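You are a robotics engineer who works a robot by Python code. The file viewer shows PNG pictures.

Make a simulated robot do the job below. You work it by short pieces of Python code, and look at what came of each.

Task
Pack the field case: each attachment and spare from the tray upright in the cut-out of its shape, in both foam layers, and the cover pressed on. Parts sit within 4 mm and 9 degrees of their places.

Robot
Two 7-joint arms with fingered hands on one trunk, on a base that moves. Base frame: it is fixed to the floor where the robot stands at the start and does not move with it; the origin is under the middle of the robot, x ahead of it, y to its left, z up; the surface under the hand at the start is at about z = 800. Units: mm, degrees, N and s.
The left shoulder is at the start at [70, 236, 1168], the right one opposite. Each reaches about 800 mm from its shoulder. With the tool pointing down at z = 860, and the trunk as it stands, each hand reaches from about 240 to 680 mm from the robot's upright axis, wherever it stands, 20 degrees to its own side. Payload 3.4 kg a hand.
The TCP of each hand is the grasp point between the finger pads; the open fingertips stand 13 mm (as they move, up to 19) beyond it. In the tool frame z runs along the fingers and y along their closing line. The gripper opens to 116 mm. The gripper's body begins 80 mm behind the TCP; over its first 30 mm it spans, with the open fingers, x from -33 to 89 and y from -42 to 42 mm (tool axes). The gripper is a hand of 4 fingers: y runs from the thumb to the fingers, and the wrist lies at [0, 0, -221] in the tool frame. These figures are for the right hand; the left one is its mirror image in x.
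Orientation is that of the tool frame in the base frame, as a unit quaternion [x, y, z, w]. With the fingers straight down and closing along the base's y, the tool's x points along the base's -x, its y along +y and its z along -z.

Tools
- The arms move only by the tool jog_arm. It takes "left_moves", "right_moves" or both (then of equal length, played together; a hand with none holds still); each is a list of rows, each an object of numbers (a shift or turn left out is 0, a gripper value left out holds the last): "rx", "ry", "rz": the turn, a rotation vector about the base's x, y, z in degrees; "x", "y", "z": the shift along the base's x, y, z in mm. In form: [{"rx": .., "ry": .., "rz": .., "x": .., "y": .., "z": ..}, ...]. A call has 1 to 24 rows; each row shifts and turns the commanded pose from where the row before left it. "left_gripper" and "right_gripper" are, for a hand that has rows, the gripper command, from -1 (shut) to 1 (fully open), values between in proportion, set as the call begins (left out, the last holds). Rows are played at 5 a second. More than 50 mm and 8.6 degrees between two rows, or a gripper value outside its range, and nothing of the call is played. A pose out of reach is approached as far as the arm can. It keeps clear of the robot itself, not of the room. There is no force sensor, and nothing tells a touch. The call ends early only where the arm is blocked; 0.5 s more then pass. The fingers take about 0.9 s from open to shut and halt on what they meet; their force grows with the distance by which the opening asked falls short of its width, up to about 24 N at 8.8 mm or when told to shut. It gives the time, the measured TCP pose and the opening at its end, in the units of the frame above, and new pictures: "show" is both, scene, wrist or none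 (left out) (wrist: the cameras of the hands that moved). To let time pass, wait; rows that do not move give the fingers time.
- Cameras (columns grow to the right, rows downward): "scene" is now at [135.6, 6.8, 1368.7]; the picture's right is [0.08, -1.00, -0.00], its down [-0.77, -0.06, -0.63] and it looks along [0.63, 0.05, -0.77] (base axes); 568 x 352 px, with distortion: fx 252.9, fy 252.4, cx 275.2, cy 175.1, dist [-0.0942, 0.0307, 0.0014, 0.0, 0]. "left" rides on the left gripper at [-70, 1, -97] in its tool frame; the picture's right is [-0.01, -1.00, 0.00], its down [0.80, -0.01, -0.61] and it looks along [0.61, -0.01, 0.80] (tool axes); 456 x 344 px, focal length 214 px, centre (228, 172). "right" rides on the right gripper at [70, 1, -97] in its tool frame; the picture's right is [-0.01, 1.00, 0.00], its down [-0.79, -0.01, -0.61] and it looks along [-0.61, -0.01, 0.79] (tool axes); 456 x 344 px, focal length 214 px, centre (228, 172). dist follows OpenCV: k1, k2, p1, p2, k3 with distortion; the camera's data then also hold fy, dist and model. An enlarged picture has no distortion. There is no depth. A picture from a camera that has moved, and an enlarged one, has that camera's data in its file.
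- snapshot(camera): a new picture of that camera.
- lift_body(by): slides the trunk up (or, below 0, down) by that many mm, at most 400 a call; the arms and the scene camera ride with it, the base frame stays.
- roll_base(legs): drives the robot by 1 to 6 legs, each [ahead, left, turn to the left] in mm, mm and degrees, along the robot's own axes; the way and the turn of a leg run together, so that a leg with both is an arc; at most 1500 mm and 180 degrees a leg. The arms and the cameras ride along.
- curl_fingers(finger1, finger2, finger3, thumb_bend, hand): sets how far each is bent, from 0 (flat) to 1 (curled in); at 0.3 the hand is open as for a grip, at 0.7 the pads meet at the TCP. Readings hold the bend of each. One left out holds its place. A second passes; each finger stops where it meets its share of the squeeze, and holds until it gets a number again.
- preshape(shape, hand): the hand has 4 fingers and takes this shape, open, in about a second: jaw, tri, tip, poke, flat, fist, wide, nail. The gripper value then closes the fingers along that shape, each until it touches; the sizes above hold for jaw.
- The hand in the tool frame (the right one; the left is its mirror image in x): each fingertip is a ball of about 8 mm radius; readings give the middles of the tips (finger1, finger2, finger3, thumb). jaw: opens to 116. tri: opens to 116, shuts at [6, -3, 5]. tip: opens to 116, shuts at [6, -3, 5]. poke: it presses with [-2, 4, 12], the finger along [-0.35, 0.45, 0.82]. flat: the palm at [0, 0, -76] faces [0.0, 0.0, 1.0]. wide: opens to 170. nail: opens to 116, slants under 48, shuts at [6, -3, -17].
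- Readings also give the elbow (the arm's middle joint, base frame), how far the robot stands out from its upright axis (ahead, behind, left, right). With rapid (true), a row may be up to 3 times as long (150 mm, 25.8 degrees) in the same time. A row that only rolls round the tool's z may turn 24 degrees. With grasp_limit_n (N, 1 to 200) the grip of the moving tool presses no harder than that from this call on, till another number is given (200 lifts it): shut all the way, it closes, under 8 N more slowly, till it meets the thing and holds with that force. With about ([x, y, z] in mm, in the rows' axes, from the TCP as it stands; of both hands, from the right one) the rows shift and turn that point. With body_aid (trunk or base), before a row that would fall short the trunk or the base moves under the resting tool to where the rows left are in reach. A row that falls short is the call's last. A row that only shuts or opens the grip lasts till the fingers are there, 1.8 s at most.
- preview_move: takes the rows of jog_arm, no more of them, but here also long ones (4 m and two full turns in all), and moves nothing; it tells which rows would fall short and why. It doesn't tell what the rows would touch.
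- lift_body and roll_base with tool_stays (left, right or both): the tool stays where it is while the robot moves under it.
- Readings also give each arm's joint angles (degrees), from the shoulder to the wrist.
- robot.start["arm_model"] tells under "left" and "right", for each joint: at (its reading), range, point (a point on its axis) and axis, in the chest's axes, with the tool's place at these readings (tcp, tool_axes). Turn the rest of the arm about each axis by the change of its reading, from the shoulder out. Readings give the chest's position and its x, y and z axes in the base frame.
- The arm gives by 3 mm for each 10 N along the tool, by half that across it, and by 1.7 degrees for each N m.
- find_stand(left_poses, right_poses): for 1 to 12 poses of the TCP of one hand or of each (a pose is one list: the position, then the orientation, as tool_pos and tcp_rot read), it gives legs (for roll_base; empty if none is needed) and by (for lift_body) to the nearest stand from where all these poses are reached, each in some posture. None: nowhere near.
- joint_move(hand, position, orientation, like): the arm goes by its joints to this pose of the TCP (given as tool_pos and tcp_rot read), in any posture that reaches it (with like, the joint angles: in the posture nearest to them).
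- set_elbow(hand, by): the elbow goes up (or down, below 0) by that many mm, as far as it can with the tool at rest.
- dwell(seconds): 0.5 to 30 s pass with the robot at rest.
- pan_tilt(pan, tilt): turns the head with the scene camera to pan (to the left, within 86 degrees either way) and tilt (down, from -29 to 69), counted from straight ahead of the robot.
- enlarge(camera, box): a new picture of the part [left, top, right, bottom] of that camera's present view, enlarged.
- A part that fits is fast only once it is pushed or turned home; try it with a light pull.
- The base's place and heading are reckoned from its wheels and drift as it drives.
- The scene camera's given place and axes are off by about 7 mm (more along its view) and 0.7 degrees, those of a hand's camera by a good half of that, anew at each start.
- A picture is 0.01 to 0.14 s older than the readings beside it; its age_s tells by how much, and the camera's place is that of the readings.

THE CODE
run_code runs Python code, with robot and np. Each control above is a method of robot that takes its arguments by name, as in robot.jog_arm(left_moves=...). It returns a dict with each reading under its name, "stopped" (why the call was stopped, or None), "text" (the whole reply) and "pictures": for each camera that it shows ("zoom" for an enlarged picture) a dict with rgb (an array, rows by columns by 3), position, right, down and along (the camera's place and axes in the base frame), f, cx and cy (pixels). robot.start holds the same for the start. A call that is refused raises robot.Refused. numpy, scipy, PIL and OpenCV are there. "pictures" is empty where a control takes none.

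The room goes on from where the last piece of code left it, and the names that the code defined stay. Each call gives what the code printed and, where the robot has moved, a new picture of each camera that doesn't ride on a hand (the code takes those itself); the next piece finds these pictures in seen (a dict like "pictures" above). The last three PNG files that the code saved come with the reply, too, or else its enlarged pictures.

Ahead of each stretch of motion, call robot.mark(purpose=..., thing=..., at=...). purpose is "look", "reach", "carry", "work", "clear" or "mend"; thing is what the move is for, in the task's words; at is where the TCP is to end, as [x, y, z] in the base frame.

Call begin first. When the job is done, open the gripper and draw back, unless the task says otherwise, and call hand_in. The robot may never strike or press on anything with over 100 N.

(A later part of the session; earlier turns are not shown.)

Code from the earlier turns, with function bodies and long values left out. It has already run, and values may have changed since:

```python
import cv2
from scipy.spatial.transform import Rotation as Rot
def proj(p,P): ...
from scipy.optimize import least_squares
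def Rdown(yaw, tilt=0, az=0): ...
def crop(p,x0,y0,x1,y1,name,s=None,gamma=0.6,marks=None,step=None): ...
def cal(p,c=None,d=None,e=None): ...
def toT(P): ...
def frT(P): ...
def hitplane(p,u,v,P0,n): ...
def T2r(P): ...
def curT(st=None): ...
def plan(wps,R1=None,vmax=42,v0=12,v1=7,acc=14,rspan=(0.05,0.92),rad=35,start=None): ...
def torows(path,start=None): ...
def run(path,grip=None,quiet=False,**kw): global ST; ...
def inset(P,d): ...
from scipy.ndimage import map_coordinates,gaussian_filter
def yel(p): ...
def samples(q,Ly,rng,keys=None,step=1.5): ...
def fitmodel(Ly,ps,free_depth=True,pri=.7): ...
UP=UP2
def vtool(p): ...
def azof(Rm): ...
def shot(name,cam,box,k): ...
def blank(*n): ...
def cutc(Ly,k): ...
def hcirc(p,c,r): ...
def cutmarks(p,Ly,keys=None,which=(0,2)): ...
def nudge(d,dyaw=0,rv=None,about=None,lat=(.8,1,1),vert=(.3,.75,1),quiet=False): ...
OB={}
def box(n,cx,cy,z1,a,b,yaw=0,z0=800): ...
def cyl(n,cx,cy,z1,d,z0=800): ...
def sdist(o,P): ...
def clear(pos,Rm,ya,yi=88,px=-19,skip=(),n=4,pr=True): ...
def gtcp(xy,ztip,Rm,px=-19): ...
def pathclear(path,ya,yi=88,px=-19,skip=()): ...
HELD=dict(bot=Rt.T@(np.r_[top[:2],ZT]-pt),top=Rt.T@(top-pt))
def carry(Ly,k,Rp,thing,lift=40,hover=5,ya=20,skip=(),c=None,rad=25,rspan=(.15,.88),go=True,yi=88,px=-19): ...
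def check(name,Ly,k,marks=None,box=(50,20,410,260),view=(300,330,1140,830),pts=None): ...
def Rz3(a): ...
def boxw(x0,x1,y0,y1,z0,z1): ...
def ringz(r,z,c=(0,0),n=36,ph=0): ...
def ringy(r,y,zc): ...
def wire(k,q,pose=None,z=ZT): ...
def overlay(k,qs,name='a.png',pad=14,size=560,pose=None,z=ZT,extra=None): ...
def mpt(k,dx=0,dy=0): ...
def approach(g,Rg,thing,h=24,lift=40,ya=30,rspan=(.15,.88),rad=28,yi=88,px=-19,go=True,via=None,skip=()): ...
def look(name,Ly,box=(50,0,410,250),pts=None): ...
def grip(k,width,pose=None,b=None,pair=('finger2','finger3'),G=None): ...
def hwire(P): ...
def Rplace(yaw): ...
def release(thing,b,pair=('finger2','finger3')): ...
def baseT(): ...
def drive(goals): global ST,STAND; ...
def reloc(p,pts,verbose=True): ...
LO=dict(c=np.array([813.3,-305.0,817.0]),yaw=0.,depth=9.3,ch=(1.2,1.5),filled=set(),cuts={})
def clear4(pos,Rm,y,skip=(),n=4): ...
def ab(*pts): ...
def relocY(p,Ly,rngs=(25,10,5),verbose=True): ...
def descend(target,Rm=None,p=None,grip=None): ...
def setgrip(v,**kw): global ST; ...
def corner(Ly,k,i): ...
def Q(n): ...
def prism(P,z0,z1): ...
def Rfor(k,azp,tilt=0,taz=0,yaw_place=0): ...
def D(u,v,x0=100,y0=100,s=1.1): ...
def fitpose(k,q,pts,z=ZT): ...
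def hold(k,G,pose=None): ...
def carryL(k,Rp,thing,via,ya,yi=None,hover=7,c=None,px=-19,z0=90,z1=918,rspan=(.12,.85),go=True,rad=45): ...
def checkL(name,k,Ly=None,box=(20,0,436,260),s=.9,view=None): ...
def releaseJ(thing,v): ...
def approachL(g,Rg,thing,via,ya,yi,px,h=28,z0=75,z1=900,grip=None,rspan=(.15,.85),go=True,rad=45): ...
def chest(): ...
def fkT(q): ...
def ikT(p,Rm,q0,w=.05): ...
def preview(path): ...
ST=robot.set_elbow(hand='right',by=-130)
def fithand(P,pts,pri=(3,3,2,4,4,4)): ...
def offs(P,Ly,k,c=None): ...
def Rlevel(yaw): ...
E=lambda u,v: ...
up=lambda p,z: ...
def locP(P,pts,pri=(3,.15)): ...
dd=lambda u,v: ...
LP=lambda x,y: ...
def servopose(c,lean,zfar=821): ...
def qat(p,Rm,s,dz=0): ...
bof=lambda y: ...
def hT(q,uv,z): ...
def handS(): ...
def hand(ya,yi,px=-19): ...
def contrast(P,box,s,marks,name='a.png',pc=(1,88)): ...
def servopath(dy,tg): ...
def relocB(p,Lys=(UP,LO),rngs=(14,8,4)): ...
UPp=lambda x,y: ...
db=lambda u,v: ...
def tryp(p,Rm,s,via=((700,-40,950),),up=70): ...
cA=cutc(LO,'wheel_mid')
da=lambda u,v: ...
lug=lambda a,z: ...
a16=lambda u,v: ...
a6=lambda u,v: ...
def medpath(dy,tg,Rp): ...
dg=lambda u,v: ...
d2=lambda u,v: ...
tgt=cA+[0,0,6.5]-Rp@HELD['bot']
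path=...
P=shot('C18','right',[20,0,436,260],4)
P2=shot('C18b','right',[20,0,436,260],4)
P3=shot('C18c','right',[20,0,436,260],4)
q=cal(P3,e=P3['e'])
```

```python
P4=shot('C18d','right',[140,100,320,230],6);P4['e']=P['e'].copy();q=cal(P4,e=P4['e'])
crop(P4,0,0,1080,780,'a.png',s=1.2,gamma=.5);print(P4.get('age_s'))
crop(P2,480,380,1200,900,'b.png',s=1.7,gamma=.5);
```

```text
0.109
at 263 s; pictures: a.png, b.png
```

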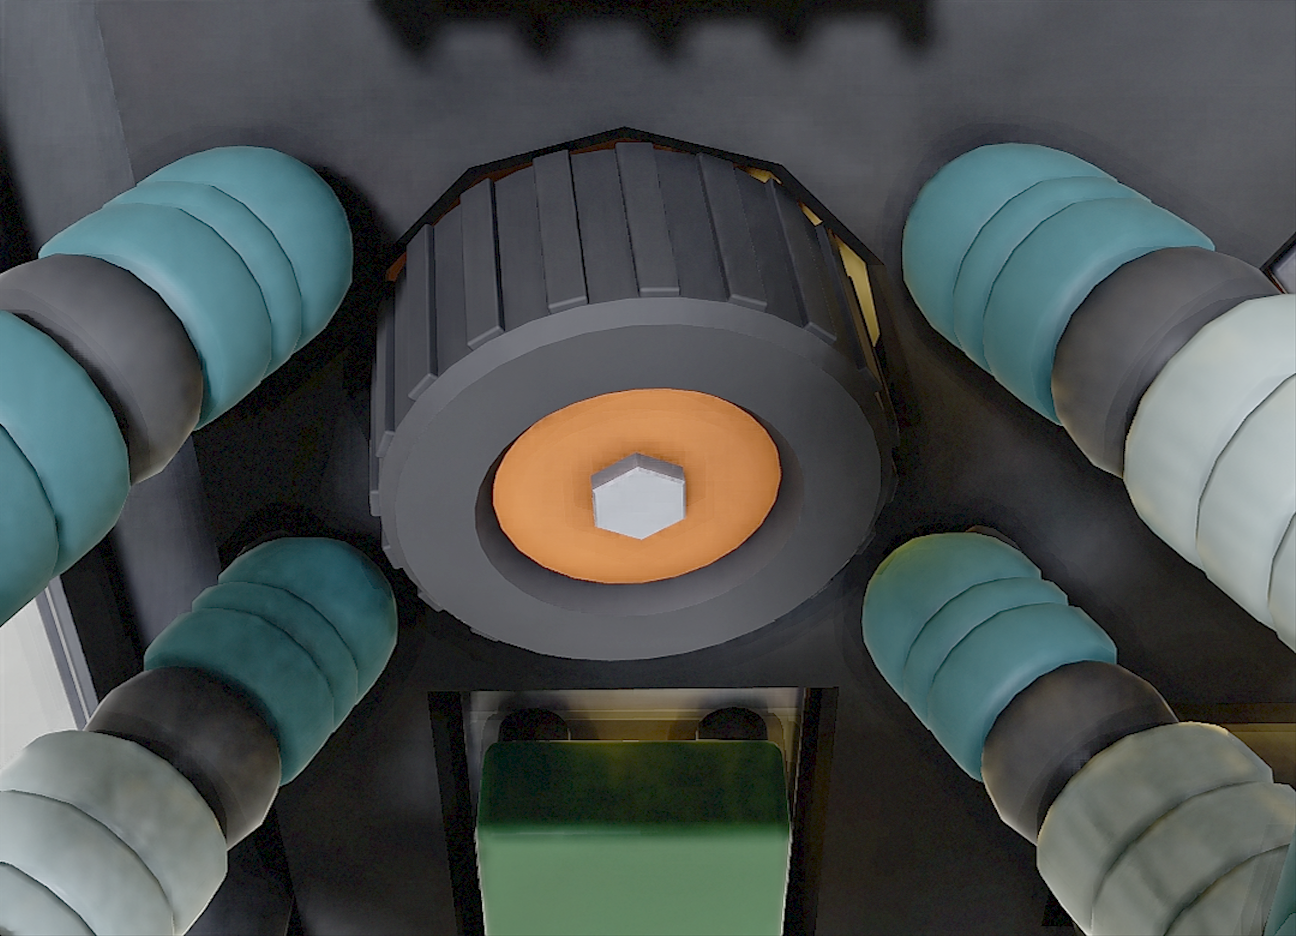

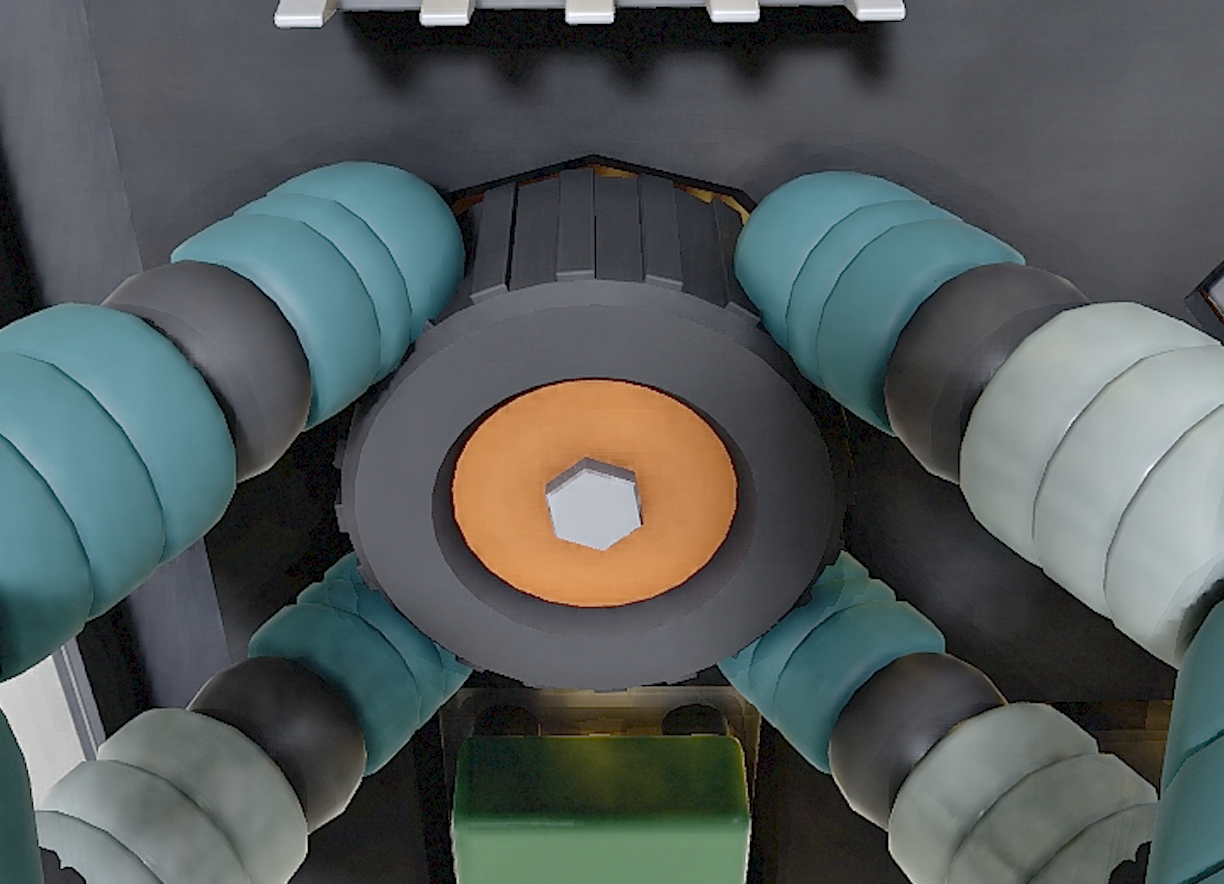

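```python
def ellpts(P,box,s,seed,thr):
    pass
def discfit(P,Rg_=None):
    im=gaussian_filter(P['rgb'].astype(float),(1,1,0));m=((im[...,0]-im[...,2]>60)&(im[...,1]<.75*im[...,0])).astype(np.uint8)
    n,lab,st,cen=cv2.connectedComponentsWithStats(m);c0=proj(cal(P,e=P['e']),frT([[cA[0],cA[1],833]]))[0]
    i=min((j for j in range(1,n) if st[j,4]>2000),key=lambda j:np.linalg.norm(cen[j]-c0))
    ct=max(cv2.findContours((lab==i).astype(np.uint8),cv2.RETR_EXTERNAL,cv2.CHAIN_APPROX_NONE)[0],key=len)[::8,0].astype(float);return ct
def circfit(P,ct,r=None,z=None):
    q=cal(P,e=P['e'])
    def f(x):
        n=Rot.from_rotvec(np.radians([x[3],x[4],0])).apply([0,0,1]);c=np.array([x[0],x[1],x[2] if z is None else z]);rr=r or x[2]
        return [np.linalg.norm(toT(hitplane(q,u,v,frT(c),frT(n)))-c)-rr for u,v in ct]
    s=least_squares(f,[cA[0],cA[1],834 if z is None else 12,0 if z else 5,0 if z else 8]);return s.x,np.std(s.fun)
pt,Rt=vtool(P2);zb=(pt+Rt@HELD['bot'])[2];print('held bottom',zb)
x1,e1=circfit(P2,discfit(P2),z=zb+18.5);print('upright',x1,e1)
x2,e2=circfit(P4,discfit(P4),r=x1[2]);print('now',x2,e2,'seated disc z',LO['c'][2]-LO['depth']+18.5)
nrm=Rot.from_rotvec(np.radians([x2[3],x2[4],0])).apply([0,0,1]);print('high side azimuth',np.degrees(np.arctan2(-nrm[1],-nrm[0])),'tilt',np.degrees(np.arccos(nrm[2])),vtool(P4)[0])
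```

```text
held bottom 815.6708602207132
upright [ 812.3 -384.4   12.2    0.1    0.5] 0.05155900418823186
now [ 814.9 -383.8  830.8   -5.9   11.6] 0.07572679819698158 seated disc z 829.9940332997854
high side azimuth -153.1487259248616 tilt 12.971883878684292 [ 810.7 -384.   835.3]
at 263 s; pictures: none, as the robot has not moved
```

```python
pt,Rt=vtool(P4);tp=np.array([818.2,-382.7,843.6]);d=tp-pt;print(d)
robot.mark(purpose='mend',thing='big wheel',at=T2r(tp).tolist())
nudge([0,0,21],lat=(0,0,0),vert=(.35,.8,1),quiet=True)
p0,R0=curT();dz=d[2]-21
path=[(p0+[d[0]*a,d[1]*a,dz*b],R0) for a,b in ((.5,0),(1,0),(1,.3),(1,.55),(1,.8),(1,1))]
run(path,grip=-.96)
P5=shot('C18e','right',[140,100,320,230],6);P5['e']=P['e'].copy();print(vtool(P5)[0])
crop(P5,0,0,1080,780,'a.png',s=1.2,gamma=.5);
```

```text
[7.5 1.3 8.3]
t 265.5 tcp [ 817.2 -382.3  843. ] az -180.0 zaxis [0.1 0.1] gap 8.9 bend [0.73, 0.72, 0.72, 0.68] stopped None
 tips tool [[19.6, 3.3, 0.7], [-18.9, 4.8, 2.4], [-19.2, -4.9, 2.0], [18.7, -7.3, 2.4]] q [69.5, 130.4, -127.8, 50.1, -40.3, 62.7, 81.6]
 err [ 0.3  1.2 -1.2] [0.1 0.  0.1]
[ 818.4 -382.8  842.4]
at 266 s; pictures: scene, a.png
```

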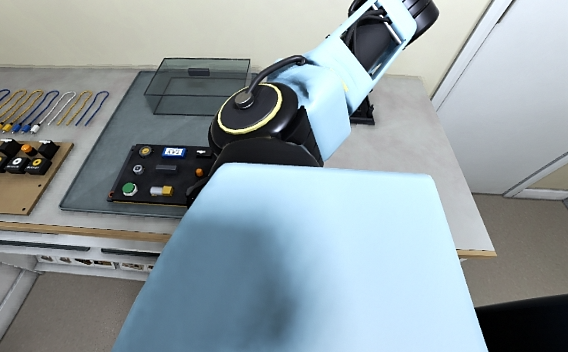

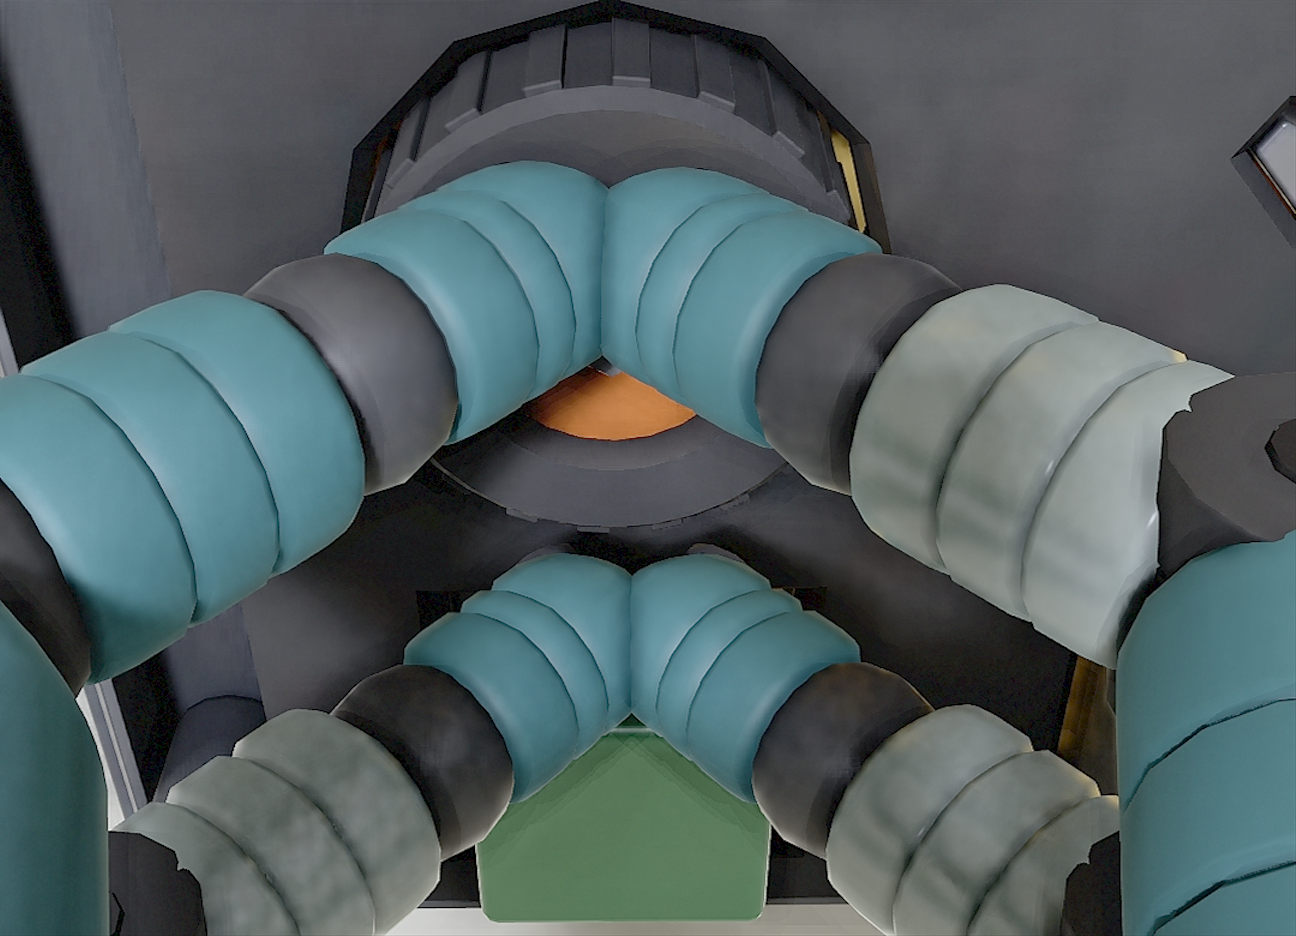

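```python
q=cal(P5,e=P5['e'])
crop(P5,200,0,850,500,'a.png',s=2,gamma=.5,marks=[proj(q,frT(ringz(r,z,cA[:2]))) for r,z in ((19.7,831.3),(21.3,829.8))]+cutmarks(P5,LO,['wheel_mid'],which=(0,)));
for uv in ((620,112),(610,527)): print(hT(q,(uv[0]/1.2,uv[1]/1.2),831.3))
q2=cal(P2,e=P2['e'])
for uv in ((597,307),(597,688)): print(hT(q2,D(*uv,480,380,1.7),zb+20))
```

```text
[ 791.5 -383.7  831.3]
[ 831.5 -385.1  831.3]
[ 792.6 -384.   835.7]
[ 833.5 -384.4  835.7]
at 266 s; pictures: a.png
```

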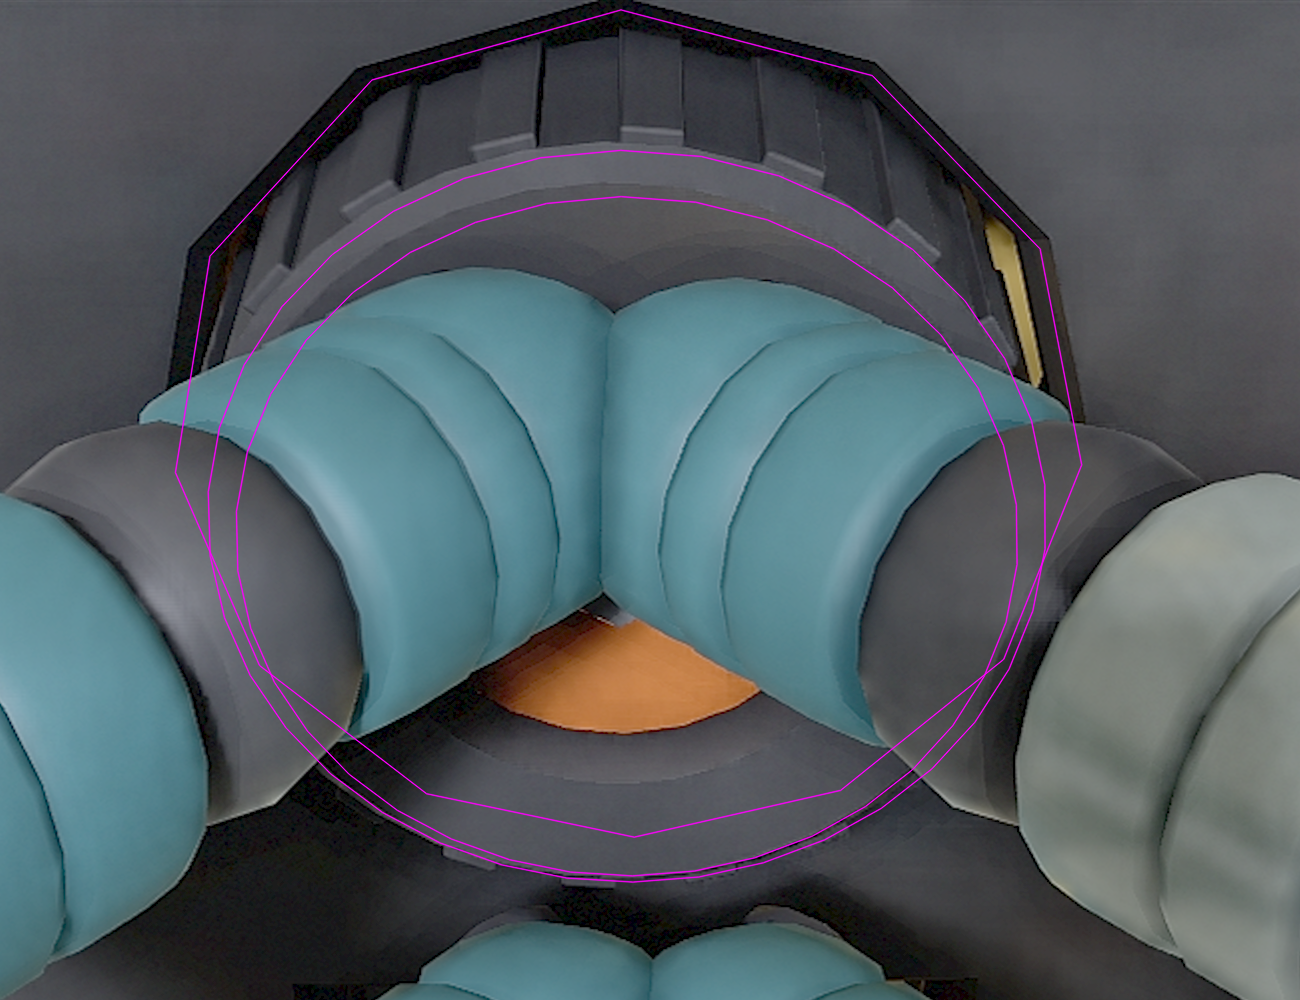

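```python
TIPS=np.array(ST['right_fingertips']);print(OB['handle'],OB['covhandle'])
Rg=Rdown(-90);g=np.array([498.5,104.5,835.0]);clear(g,Rg,22,22,n=5)
p0,R0=curT();hov=g+[0,0,30]
path=plan([p0+[0,0,75],[755,-170,930],[590,30,915],np.r_[hov[:2],905],hov],Rg,v0=8,v1=4,acc=13,vmax=48,rad=60,rspan=(.1,.85));pathclear(path,None);preview(path+[(g,Rg)])
t=robot.preview_move(right_moves=torows([(p0+[0,0,75],R0),(np.array([755,-170,930]),Rdown(-150)),(np.array([590,30,915]),Rdown(-100)),(g,Rg),(g+[0,0,105],Rg),(np.array([620,0,945]),Rg),(np.array([745,-130,945]),Rg),(np.array([811,-304,925]),Rg),(np.array([811,-304,875]),Rg)]))['text'];print(t[:400])
```

```text
('b', 498.5, 104.5, 800, 840, 7.0, 26.0, 0) ('b', 814, 84.5, 800, 902, 7.0, 30.0, 0)
[(2.1, 'upper', 'act+'), (6.7, 'handle', 'act+'), (8.6, 'strips', 'act+'), (10.9, 'battery', 'act-'), (14.4, 'motor', 'act+')]
path clearance [0.3, 13.7, 38.0, 60.5, 71.6, 74.3, 72.8, 56.3, 55.1, 44.5, 34.4, 52.7, 75.4, 68.8, 62.7, 54.6, 38.6, 21.9, 12.6] (10.7, 'handle', 'f1')
20 rows; every row is in reach
every row is in reach
right fingertips at the last pose, as now bent (base frame): [[758.0, -417.0, 874.0], [761.0, -379.0, 873.0], [771.0, -380.0, 873.0], [768.0, -418.0, 873.0]]
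at 266 s; pictures: scene
```

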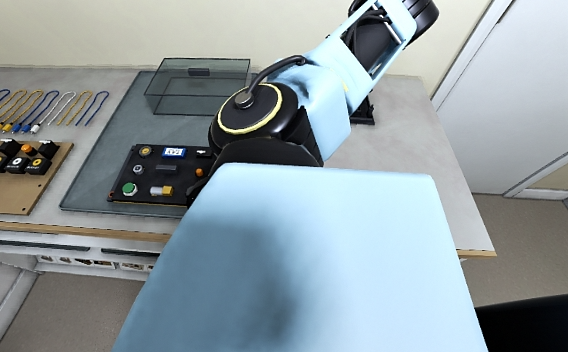

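```python
robot.mark(purpose='reach',thing='upper foam layer',at=T2r(g).tolist());run(path)
H=shot('H19','right',[0,0,456,300],3);H['e']=np.zeros(6);q=cal(H)
HOLES={'FL':(-70,128),'FR':(-70,-128),'BL':(70,128),'BR':(70,-128)}
def upmarks(q,Ly=UP):
    c=Ly['c'];Z=Rz3(Ly['yaw']);m=[proj(q,frT(w@Z.T+c)) for w in boxw(-7,7,-26,26,0,21.2)]
    m+=[proj(q,frT(ringz(5.5 if k=='FL' else 3.75,-6.5,h)@Z.T+c)) for k,h in HOLES.items() if h[1]>0]
    m+=[proj(q,frT(np.array([[-87,-40,0],[-87,120,0],[87,120,0],[87,-40,0]])@Z.T+c))];return m
crop(H,0,0,1368,900,'a.png',s=1,marks=cutmarks(H,UP,which=(0,))+upmarks(q));
SL=shot('S9L2','scene',[285,68,385,130],6);crop(SL,0,0,600,372,'b.png',s=2.2);
```

```text
t 269.9 tcp [497.4 104.1 865.3] az -90.1 zaxis [ 0.  -0.2] gap 2.6 bend [0.69, 0.7, 0.7, 0.69] stopped None
 tips tool [[18.9, 8.8, 4.8], [-19.1, 9.2, 4.0], [-19.1, -8.4, 3.5], [19.6, -8.9, 5.5]] q [10.9, 108.0, -31.3, 122.7, -84.8, 64.3, 114.6]
 err [-1.1 -0.4  0.3] [-0.2 -0.  -0.1]
at 270 s; pictures: scene, a.png, b.png
```

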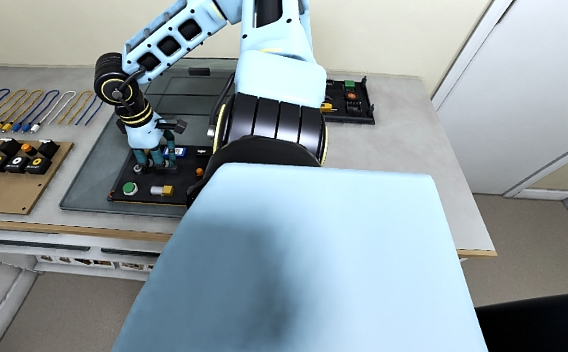

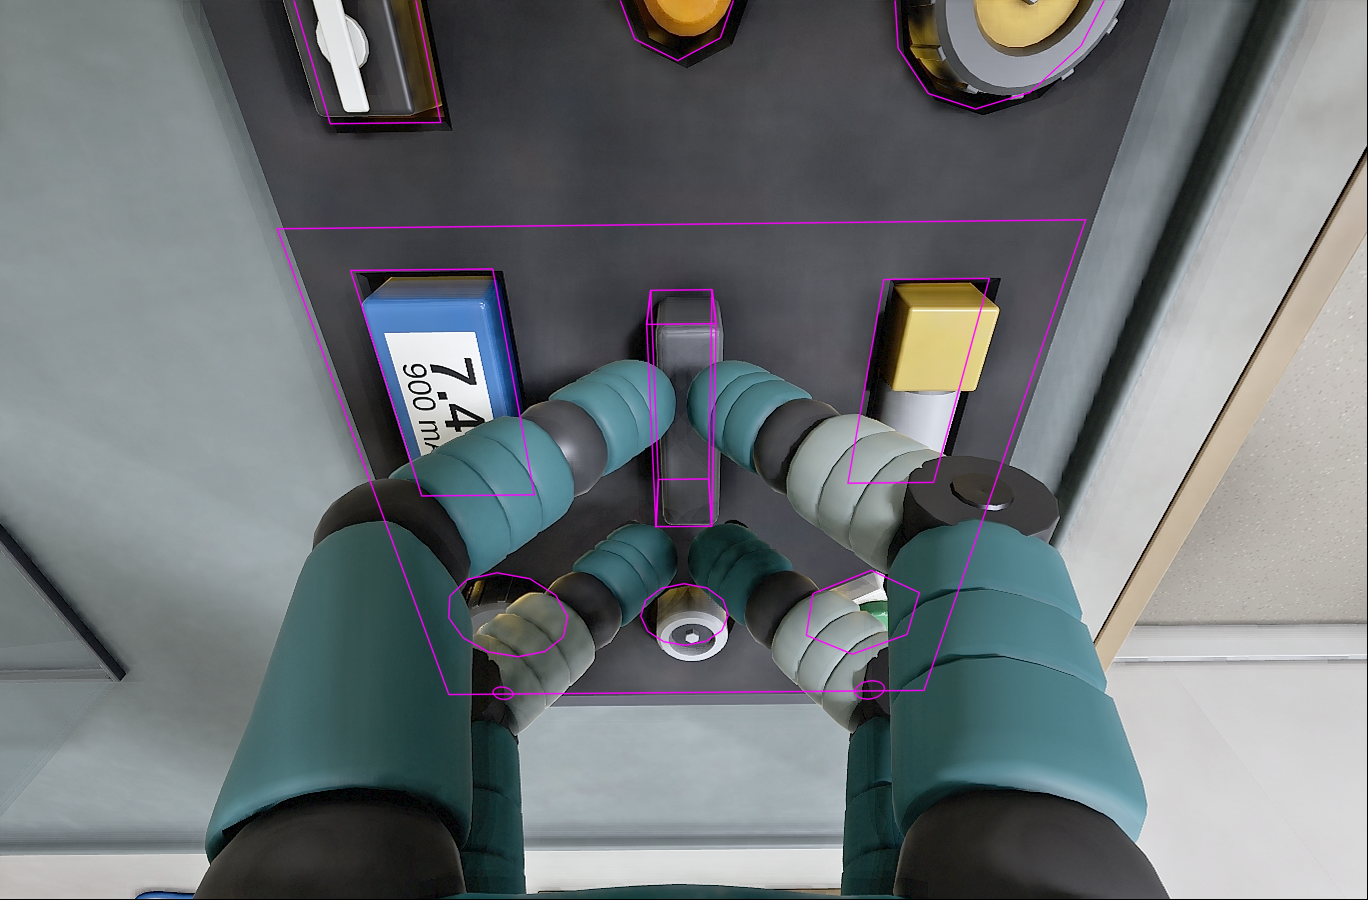

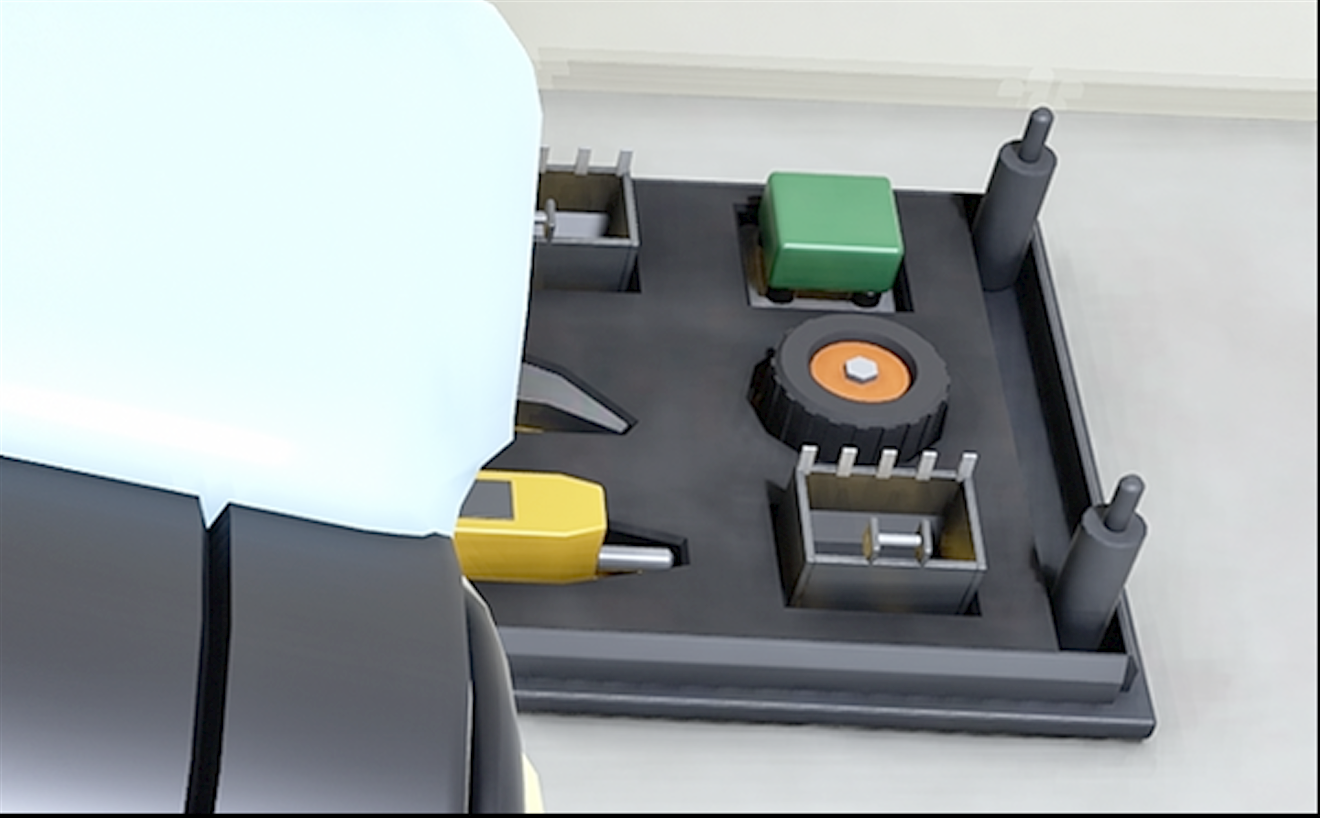

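```python
print(UP['cuts']['motor'])
mo=UP['cuts']['motor'];x0,x1,y0=mo[:,0].min(),mo[:,0].max(),mo[:,1].min()
locP(H,[(UPp(69.3,-58.8),(334,132)),(UPp(46.6,-58.8),(452,130)),(UPp(74.4,-31.5),(356,272)),(UPp(41.7,-31.5),(503,271)),(UPp(x1+.4,y0-.4),(888,279)),(UPp(x0-.4,y0-.4),(1001,278)),(UPp(.1,-68.3),(686,67))])
g=np.array([498.55,104.4,834.6])
descend(g,Rg,H,grip=-.52)
G=shot('G19','right',[0,0,456,300],3);G['e']=H['e'].copy();qg=cal(G,e=G['e'])
crop(G,0,0,1368,900,'a.png',s=1,marks=cutmarks(G,UP,which=(0,))+upmarks(qg));print(vtool(G)[0])
```

```text
[[-45.8  27.9]
 [-45.8 -27.8]
 [-69.7 -27.8]
 [-69.7  27.9]]
e [-1.7 -0.8  0.1 -0.  -0.1  0.1] res [ 2.9 -1.2 -0.5 -0.9 -0.4  0.6 -1.4 -0.3  1.6  1.2 -1.9  0.8  0.3 -0. ]
vision tcp [500.  103.7 864.8] az -90.2
shift [ -1.4   0.7 -30.2] turn [ 0.  -0.   0.2]
t 271.2 tcp [497.2 106.  835.3] az -90.1 zaxis [ 0.  -0.2] gap 27.8 bend [0.6, 0.61, 0.61, 0.6] stopped None
 tips tool [[18.8, 21.4, 4.2], [-18.9, 21.1, 3.6], [-18.4, -21.9, 4.2], [18.9, -22.8, 5.5]] q [7.5, 103.7, -31.5, 121.1, -90.1, 62.9, 116.1]
 err [1.3 1.2 0.2] [-0.  -0.  -0.2]
[499.5 104.6 834.7]
at 271 s; pictures: scene, a.png
```

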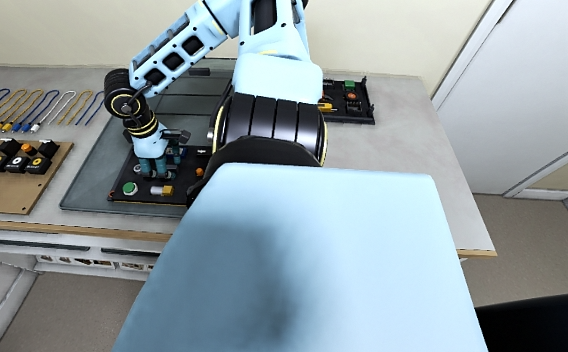

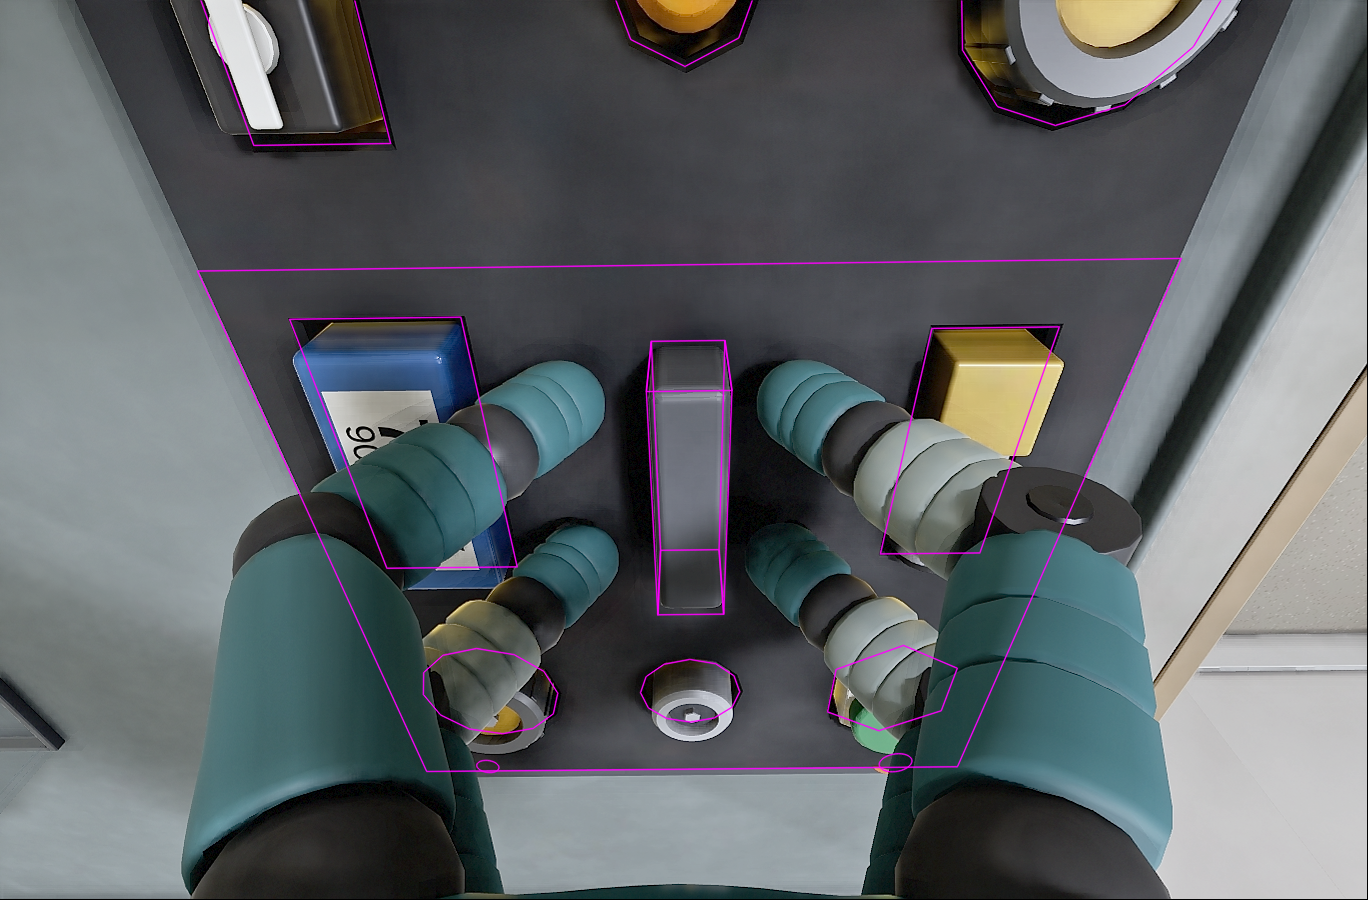

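```python
setgrip(-1,grasp_limit_n=200);TIPS=np.array(ST['right_fingertips'])
G2=shot('G19b','right',[20,0,436,290],4);G2['e']=H['e'].copy()
crop(G2,0,0,1664,1160,'a.png',s=.85,gamma=.5)
SG=shot('S9G','scene',[100,120,215,210],6);crop(SG,0,0,690,540,'b.png',s=1.6);
```

```text
t 272.7 tcp [497.2 105.9 834.8] az -90.0 zaxis [-0.1 -0.2] gap 9.7 bend [0.67, 0.66, 0.69, 0.68] stopped None
 tips tool [[20.0, 12.7, 3.9], [-18.5, 13.6, 4.4], [-18.5, -10.4, 4.5], [17.9, -10.9, 3.8]] q [7.5, 103.6, -31.5, 121.1, -90.2, 62.9, 116.1]
at 273 s; pictures: scene, a.png, b.png
```

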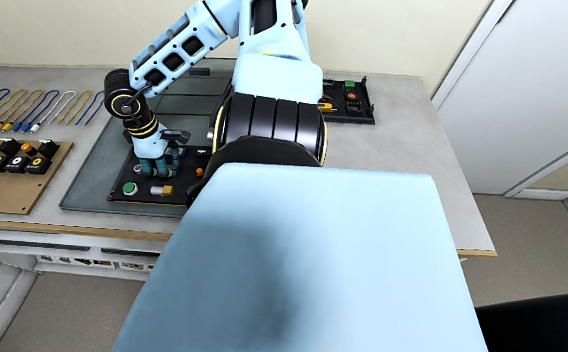

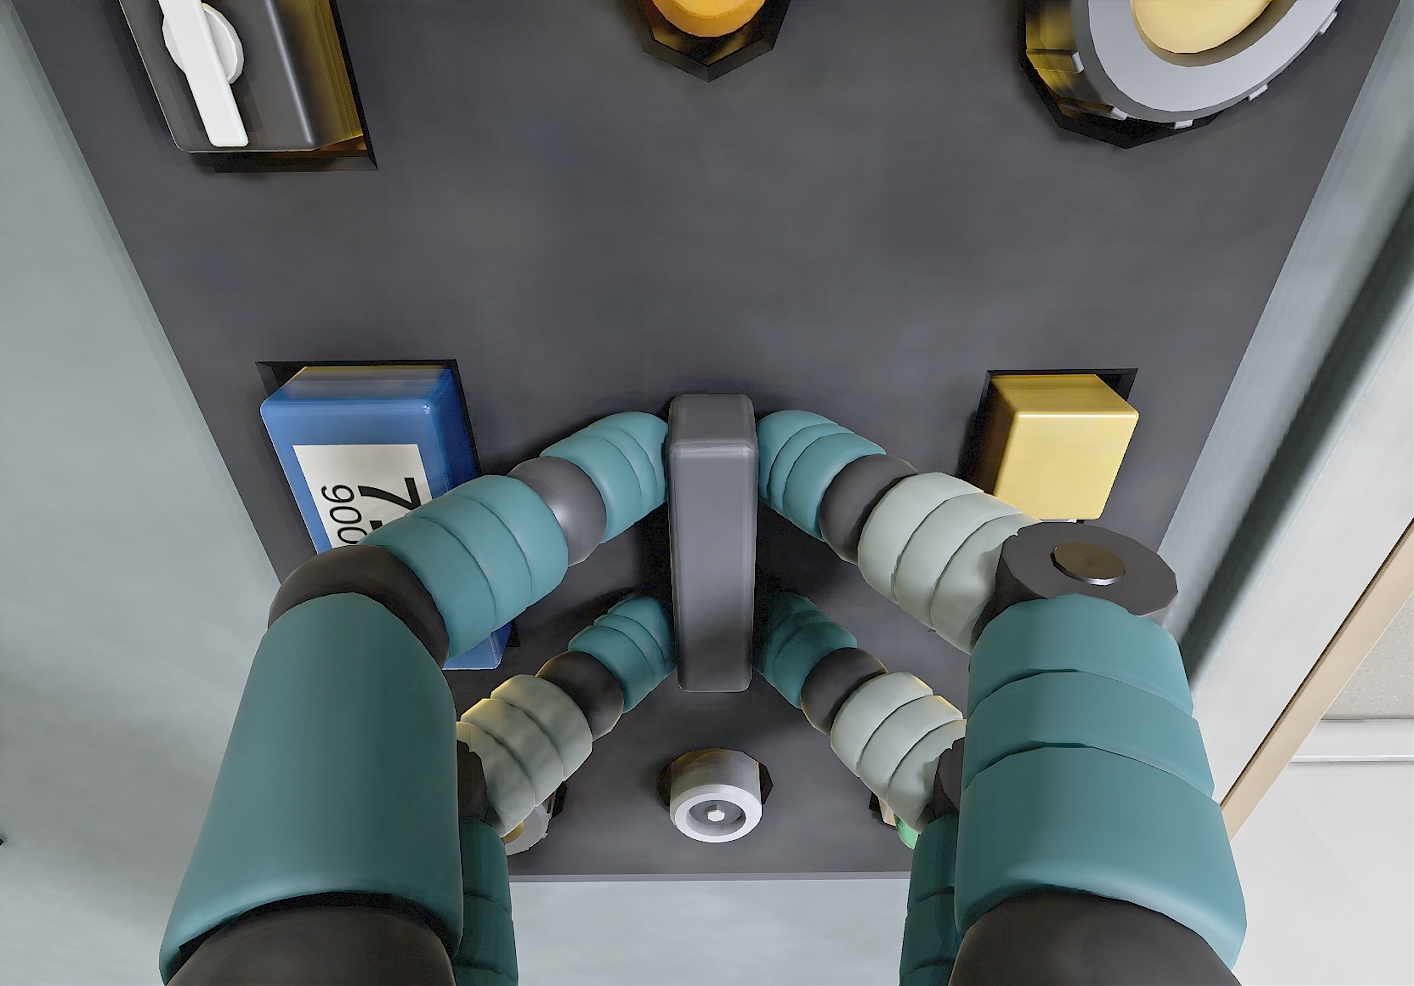

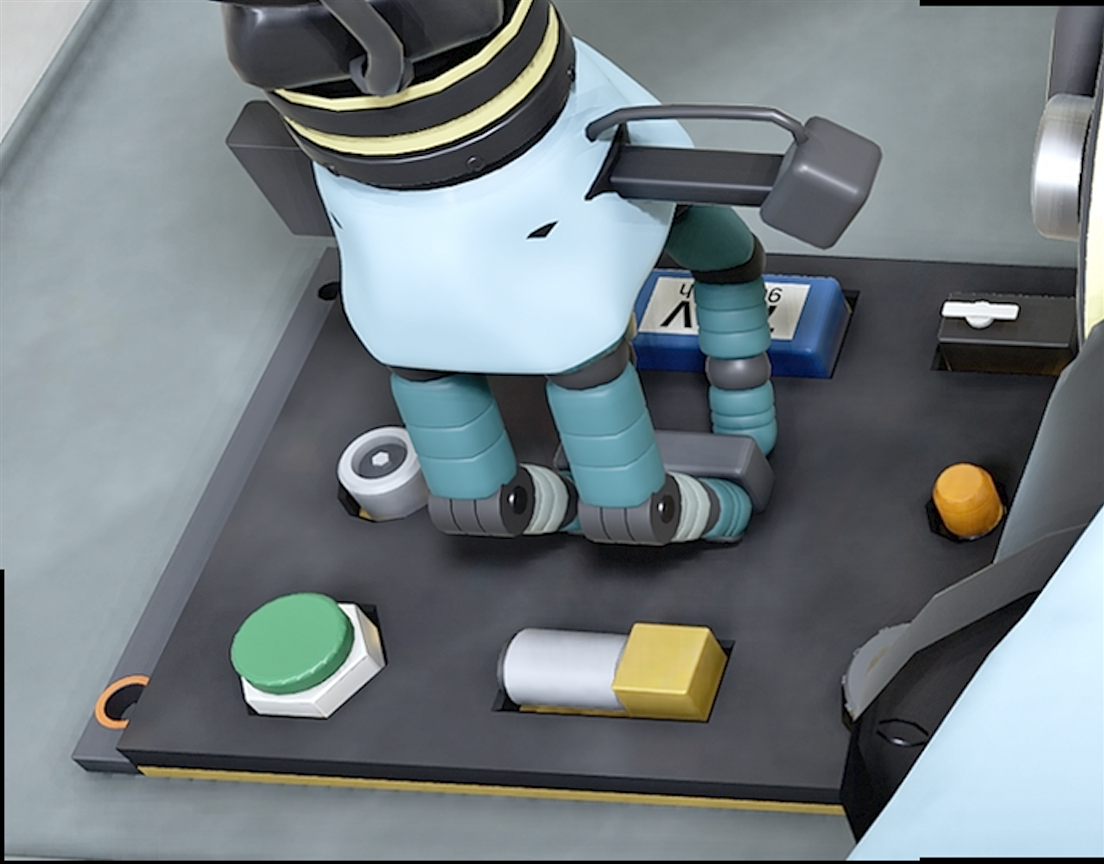

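```python
def grow(P,d=.42): return inset(np.array(P),-d)
for k in ('servo','battery','motor','beacon','sw_near','roller'): print(k,np.round(grow(UP['cuts'][k]),1).tolist())
dA=lambda u,v:(u/.85,v/.85)
FE=[((69.3,-58.8),dA(216,172)),((46.6,-58.8),dA(378,169)),((74.4,-31.5),dA(256,361)),((41.7,-31.5),dA(457,359)),((41.7,31.2),dA(521,646)),((-45.4,-28.2),dA(987,370)),((-70.1,-28.2),dA(1139,368)),((.1,-68.3),dA(709,81))]
locP(G2,[(UPp(*a),b) for a,b in FE],pri=(3,.15))
pt,Rt=vtool(G2);qg=cal(G2,e=G2['e'])
HELD.clear();HELD.update(k='layer',bot=Rt.T@(UPp(.1,-.1)-pt),R=Rt.T.copy());print(HELD['bot'])
for uv in ((40,60),(260,545),(1385,35),(1170,540),(600,875),(850,873)): print(hT(qg,dA(*uv),818.8)-UP['c'])
robot.mark(purpose='carry',thing='upper foam layer',at=T2r([811.4,-304.6,878]).tolist())
p0,R0=curT();path=plan([p0+[0,0,50],p0+[25,-25,105]],None,v0=4,v1=7,acc=7,vmax=30,rad=30);preview(path);run(path)
L1=shot('L19','right',[20,0,436,290],4);L1['e']=np.zeros(6)
crop(L1,0,0,1664,1160,'a.png',s=.85,gamma=.5,marks=[np.array([b]) for _,b in FE])
SG=shot('S9G2','scene',[100,90,235,210],6);crop(SG,0,0,810,720,'b.png',s=1.3);
```

```text
servo [[69.3, -58.8], [69.3, -101.6], [46.6, -101.6], [46.6, -58.8]]
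battery [[74.4, 31.2], [74.4, -31.5], [41.7, -31.5], [41.7, 31.2]]
motor [[-45.4, 28.3], [-45.4, -28.3], [-70.1, -28.3], [-70.1, 28.3]]
beacon [[0.1, -68.3], [8.4, -71.7], [11.8, -80.1], [8.4, -88.4], [0.1, -91.9], [-8.1, -88.4], [-11.5, -80.1], [-8.1, -71.7]]
sw_near [[-58.0, -60.0], [-47.9, -62.7], [-40.6, -70.0], [-37.9, -80.0], [-40.6, -90.0], [-47.9, -97.3], [-58.0, -100.0], [-68.0, -97.3], [-75.4, -90.0], [-78.0, -80.0], [-75.4, -70.0], [-68.0, -62.7]]
roller [[0.2, 94.8], [7.6, 92.8], [13.1, 87.4], [15.0, 80.0], [13.1, 72.6], [7.6, 67.1], [0.2, 65.1], [-7.2, 67.1], [-12.6, 72.6], [-14.6, 80.0], [-12.6, 87.4], [-7.2, 92.8]]
e [-1.7 -0.9  0.1 -0.  -0.1  0.3] res [ 0.9 -1.5  0.3 -1.   0.1  1.4 -0.8  0.3 -0.1  0.2  0.6  1.3 -1.8  1.   0.1 -0.9]
vision tcp [499.8 104.5 834.2] az -90.2
[ 0.   1.1 15.4]
[ 86.9 -71.6   0. ]
[87.6  4.2  0. ]
[-86.8 -71.9   0. ]
[-88.1   6.    0. ]
[ 33.8 120.    0. ]
[-38.4 120.5   0. ]
8 rows; every row is in reach
t 274.7 tcp [521.9  80.7 939. ] az -90.1 zaxis [-0.2 -0.2] gap 9.8 bend [0.67, 0.67, 0.69, 0.68] stopped None
 tips tool [[20.0, 12.7, 3.9], [-18.5, 13.6, 4.4], [-19.2, -9.2, 3.1], [18.0, -9.9, 4.0]] q [24.1, 122.5, -37.5, 125.0, -69.7, 66.5, 103.3]
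 err [-0.4 -0.1 -0.8] [ 0.1  0.1 -0.1]
at 275 s; pictures: scene, a.png, b.png
```

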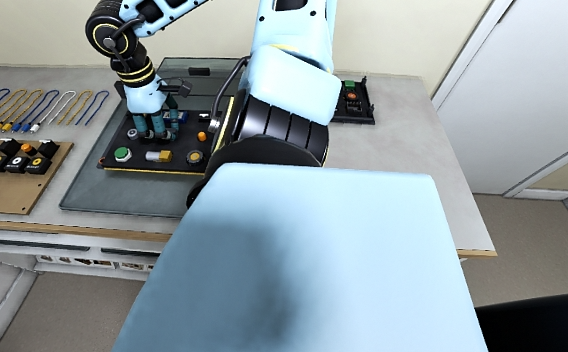

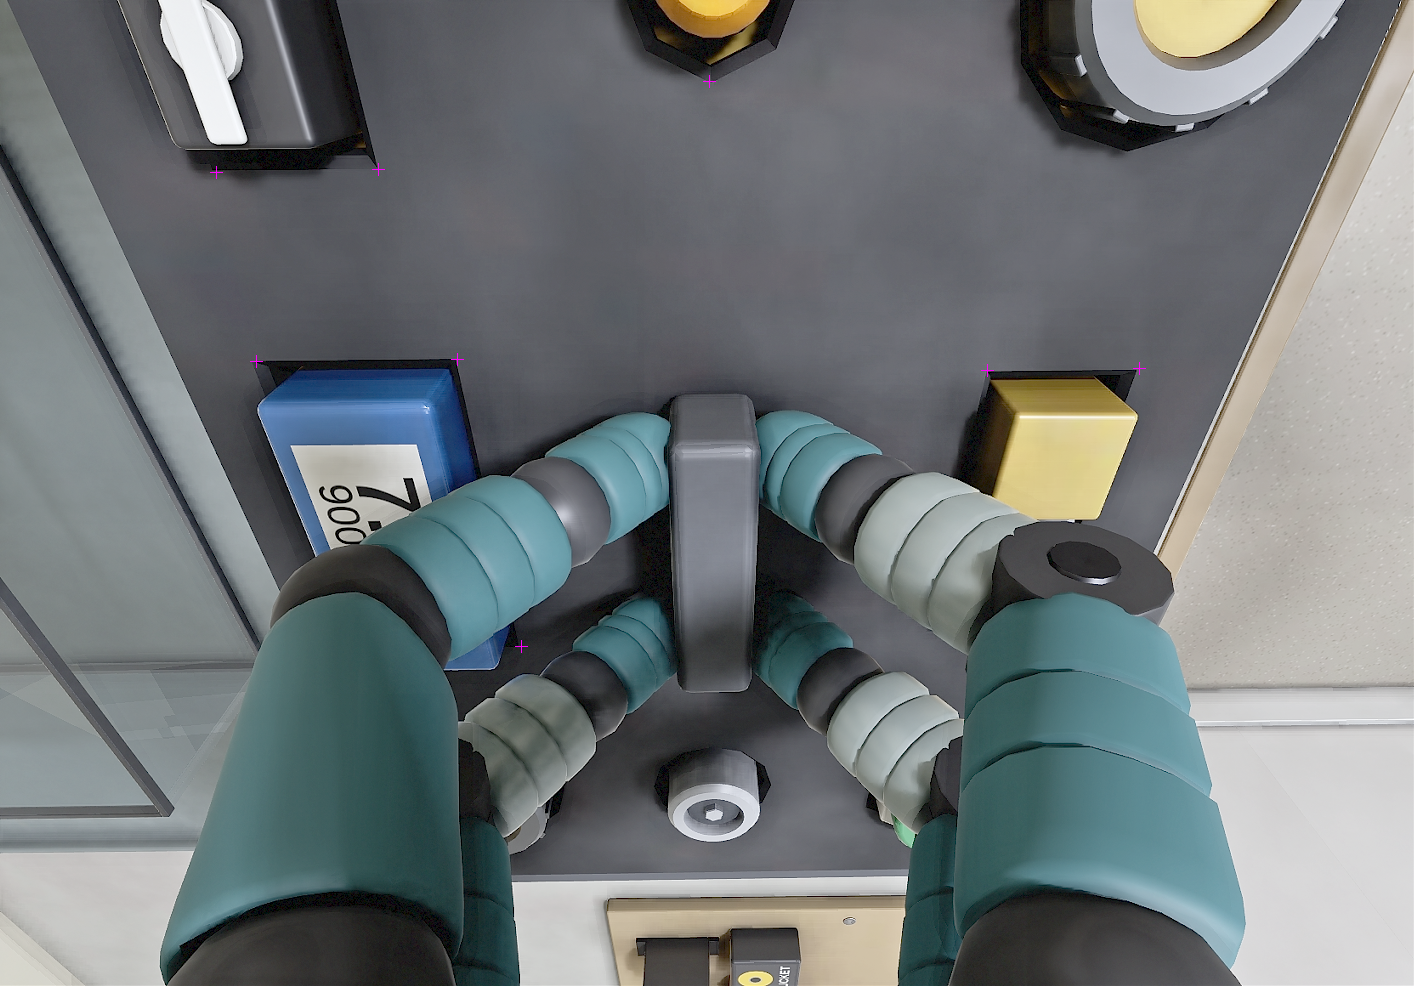

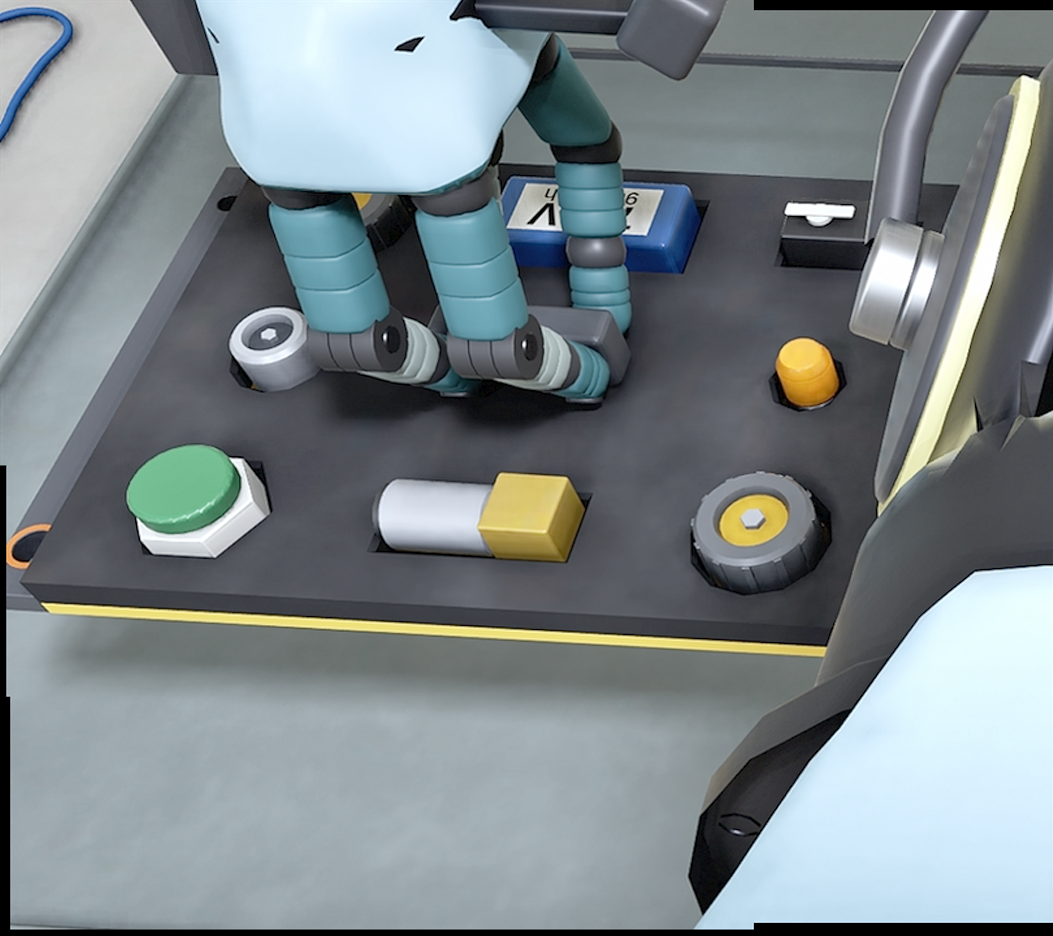

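```python
for k in ('upper','strips','handle','roller','beacon','motor','hex','battery','sw_near','sw_far','servo'): OB.pop(k,None)
HELD['R']=HELD['R']@Rz3(0)
cC=np.array([811.4,-304.6]);Rp=Rplace(0);print(azof(Rp),np.degrees(Rp[:2,2]))
tgt=np.r_[cC,858.5+14.6+10]-Rp@HELD['bot'];print(tgt)
p0,R0=curT();path=plan([[640,-10,948],[750,-135,945],np.r_[tgt[:2],930],tgt],Rp,v0=7,v1=3,acc=7,vmax=36,rad=60);preview(path+[(tgt-[0,0,23],Rp)])
gr=np.array([[x,y,-14.6] for x in np.linspace(-87,87,15) for y in np.linspace(-136,136,21)])
print([round(min(sdist(o,p+Rm@HELD['bot']+gr).min() for o in OB.values())) for p,Rm in path])
```

```text
-90.22478821805717 [-0.1 -0.2]
[ 812.6 -304.5  898.5]
20 rows; every row is in reach
[100, 99, 83, 64, 44, 36, 36, 36, 21, 34, 33, 30, 30, 47, 43, 34, 22, 13, 10]
at 275 s; pictures: scene
```

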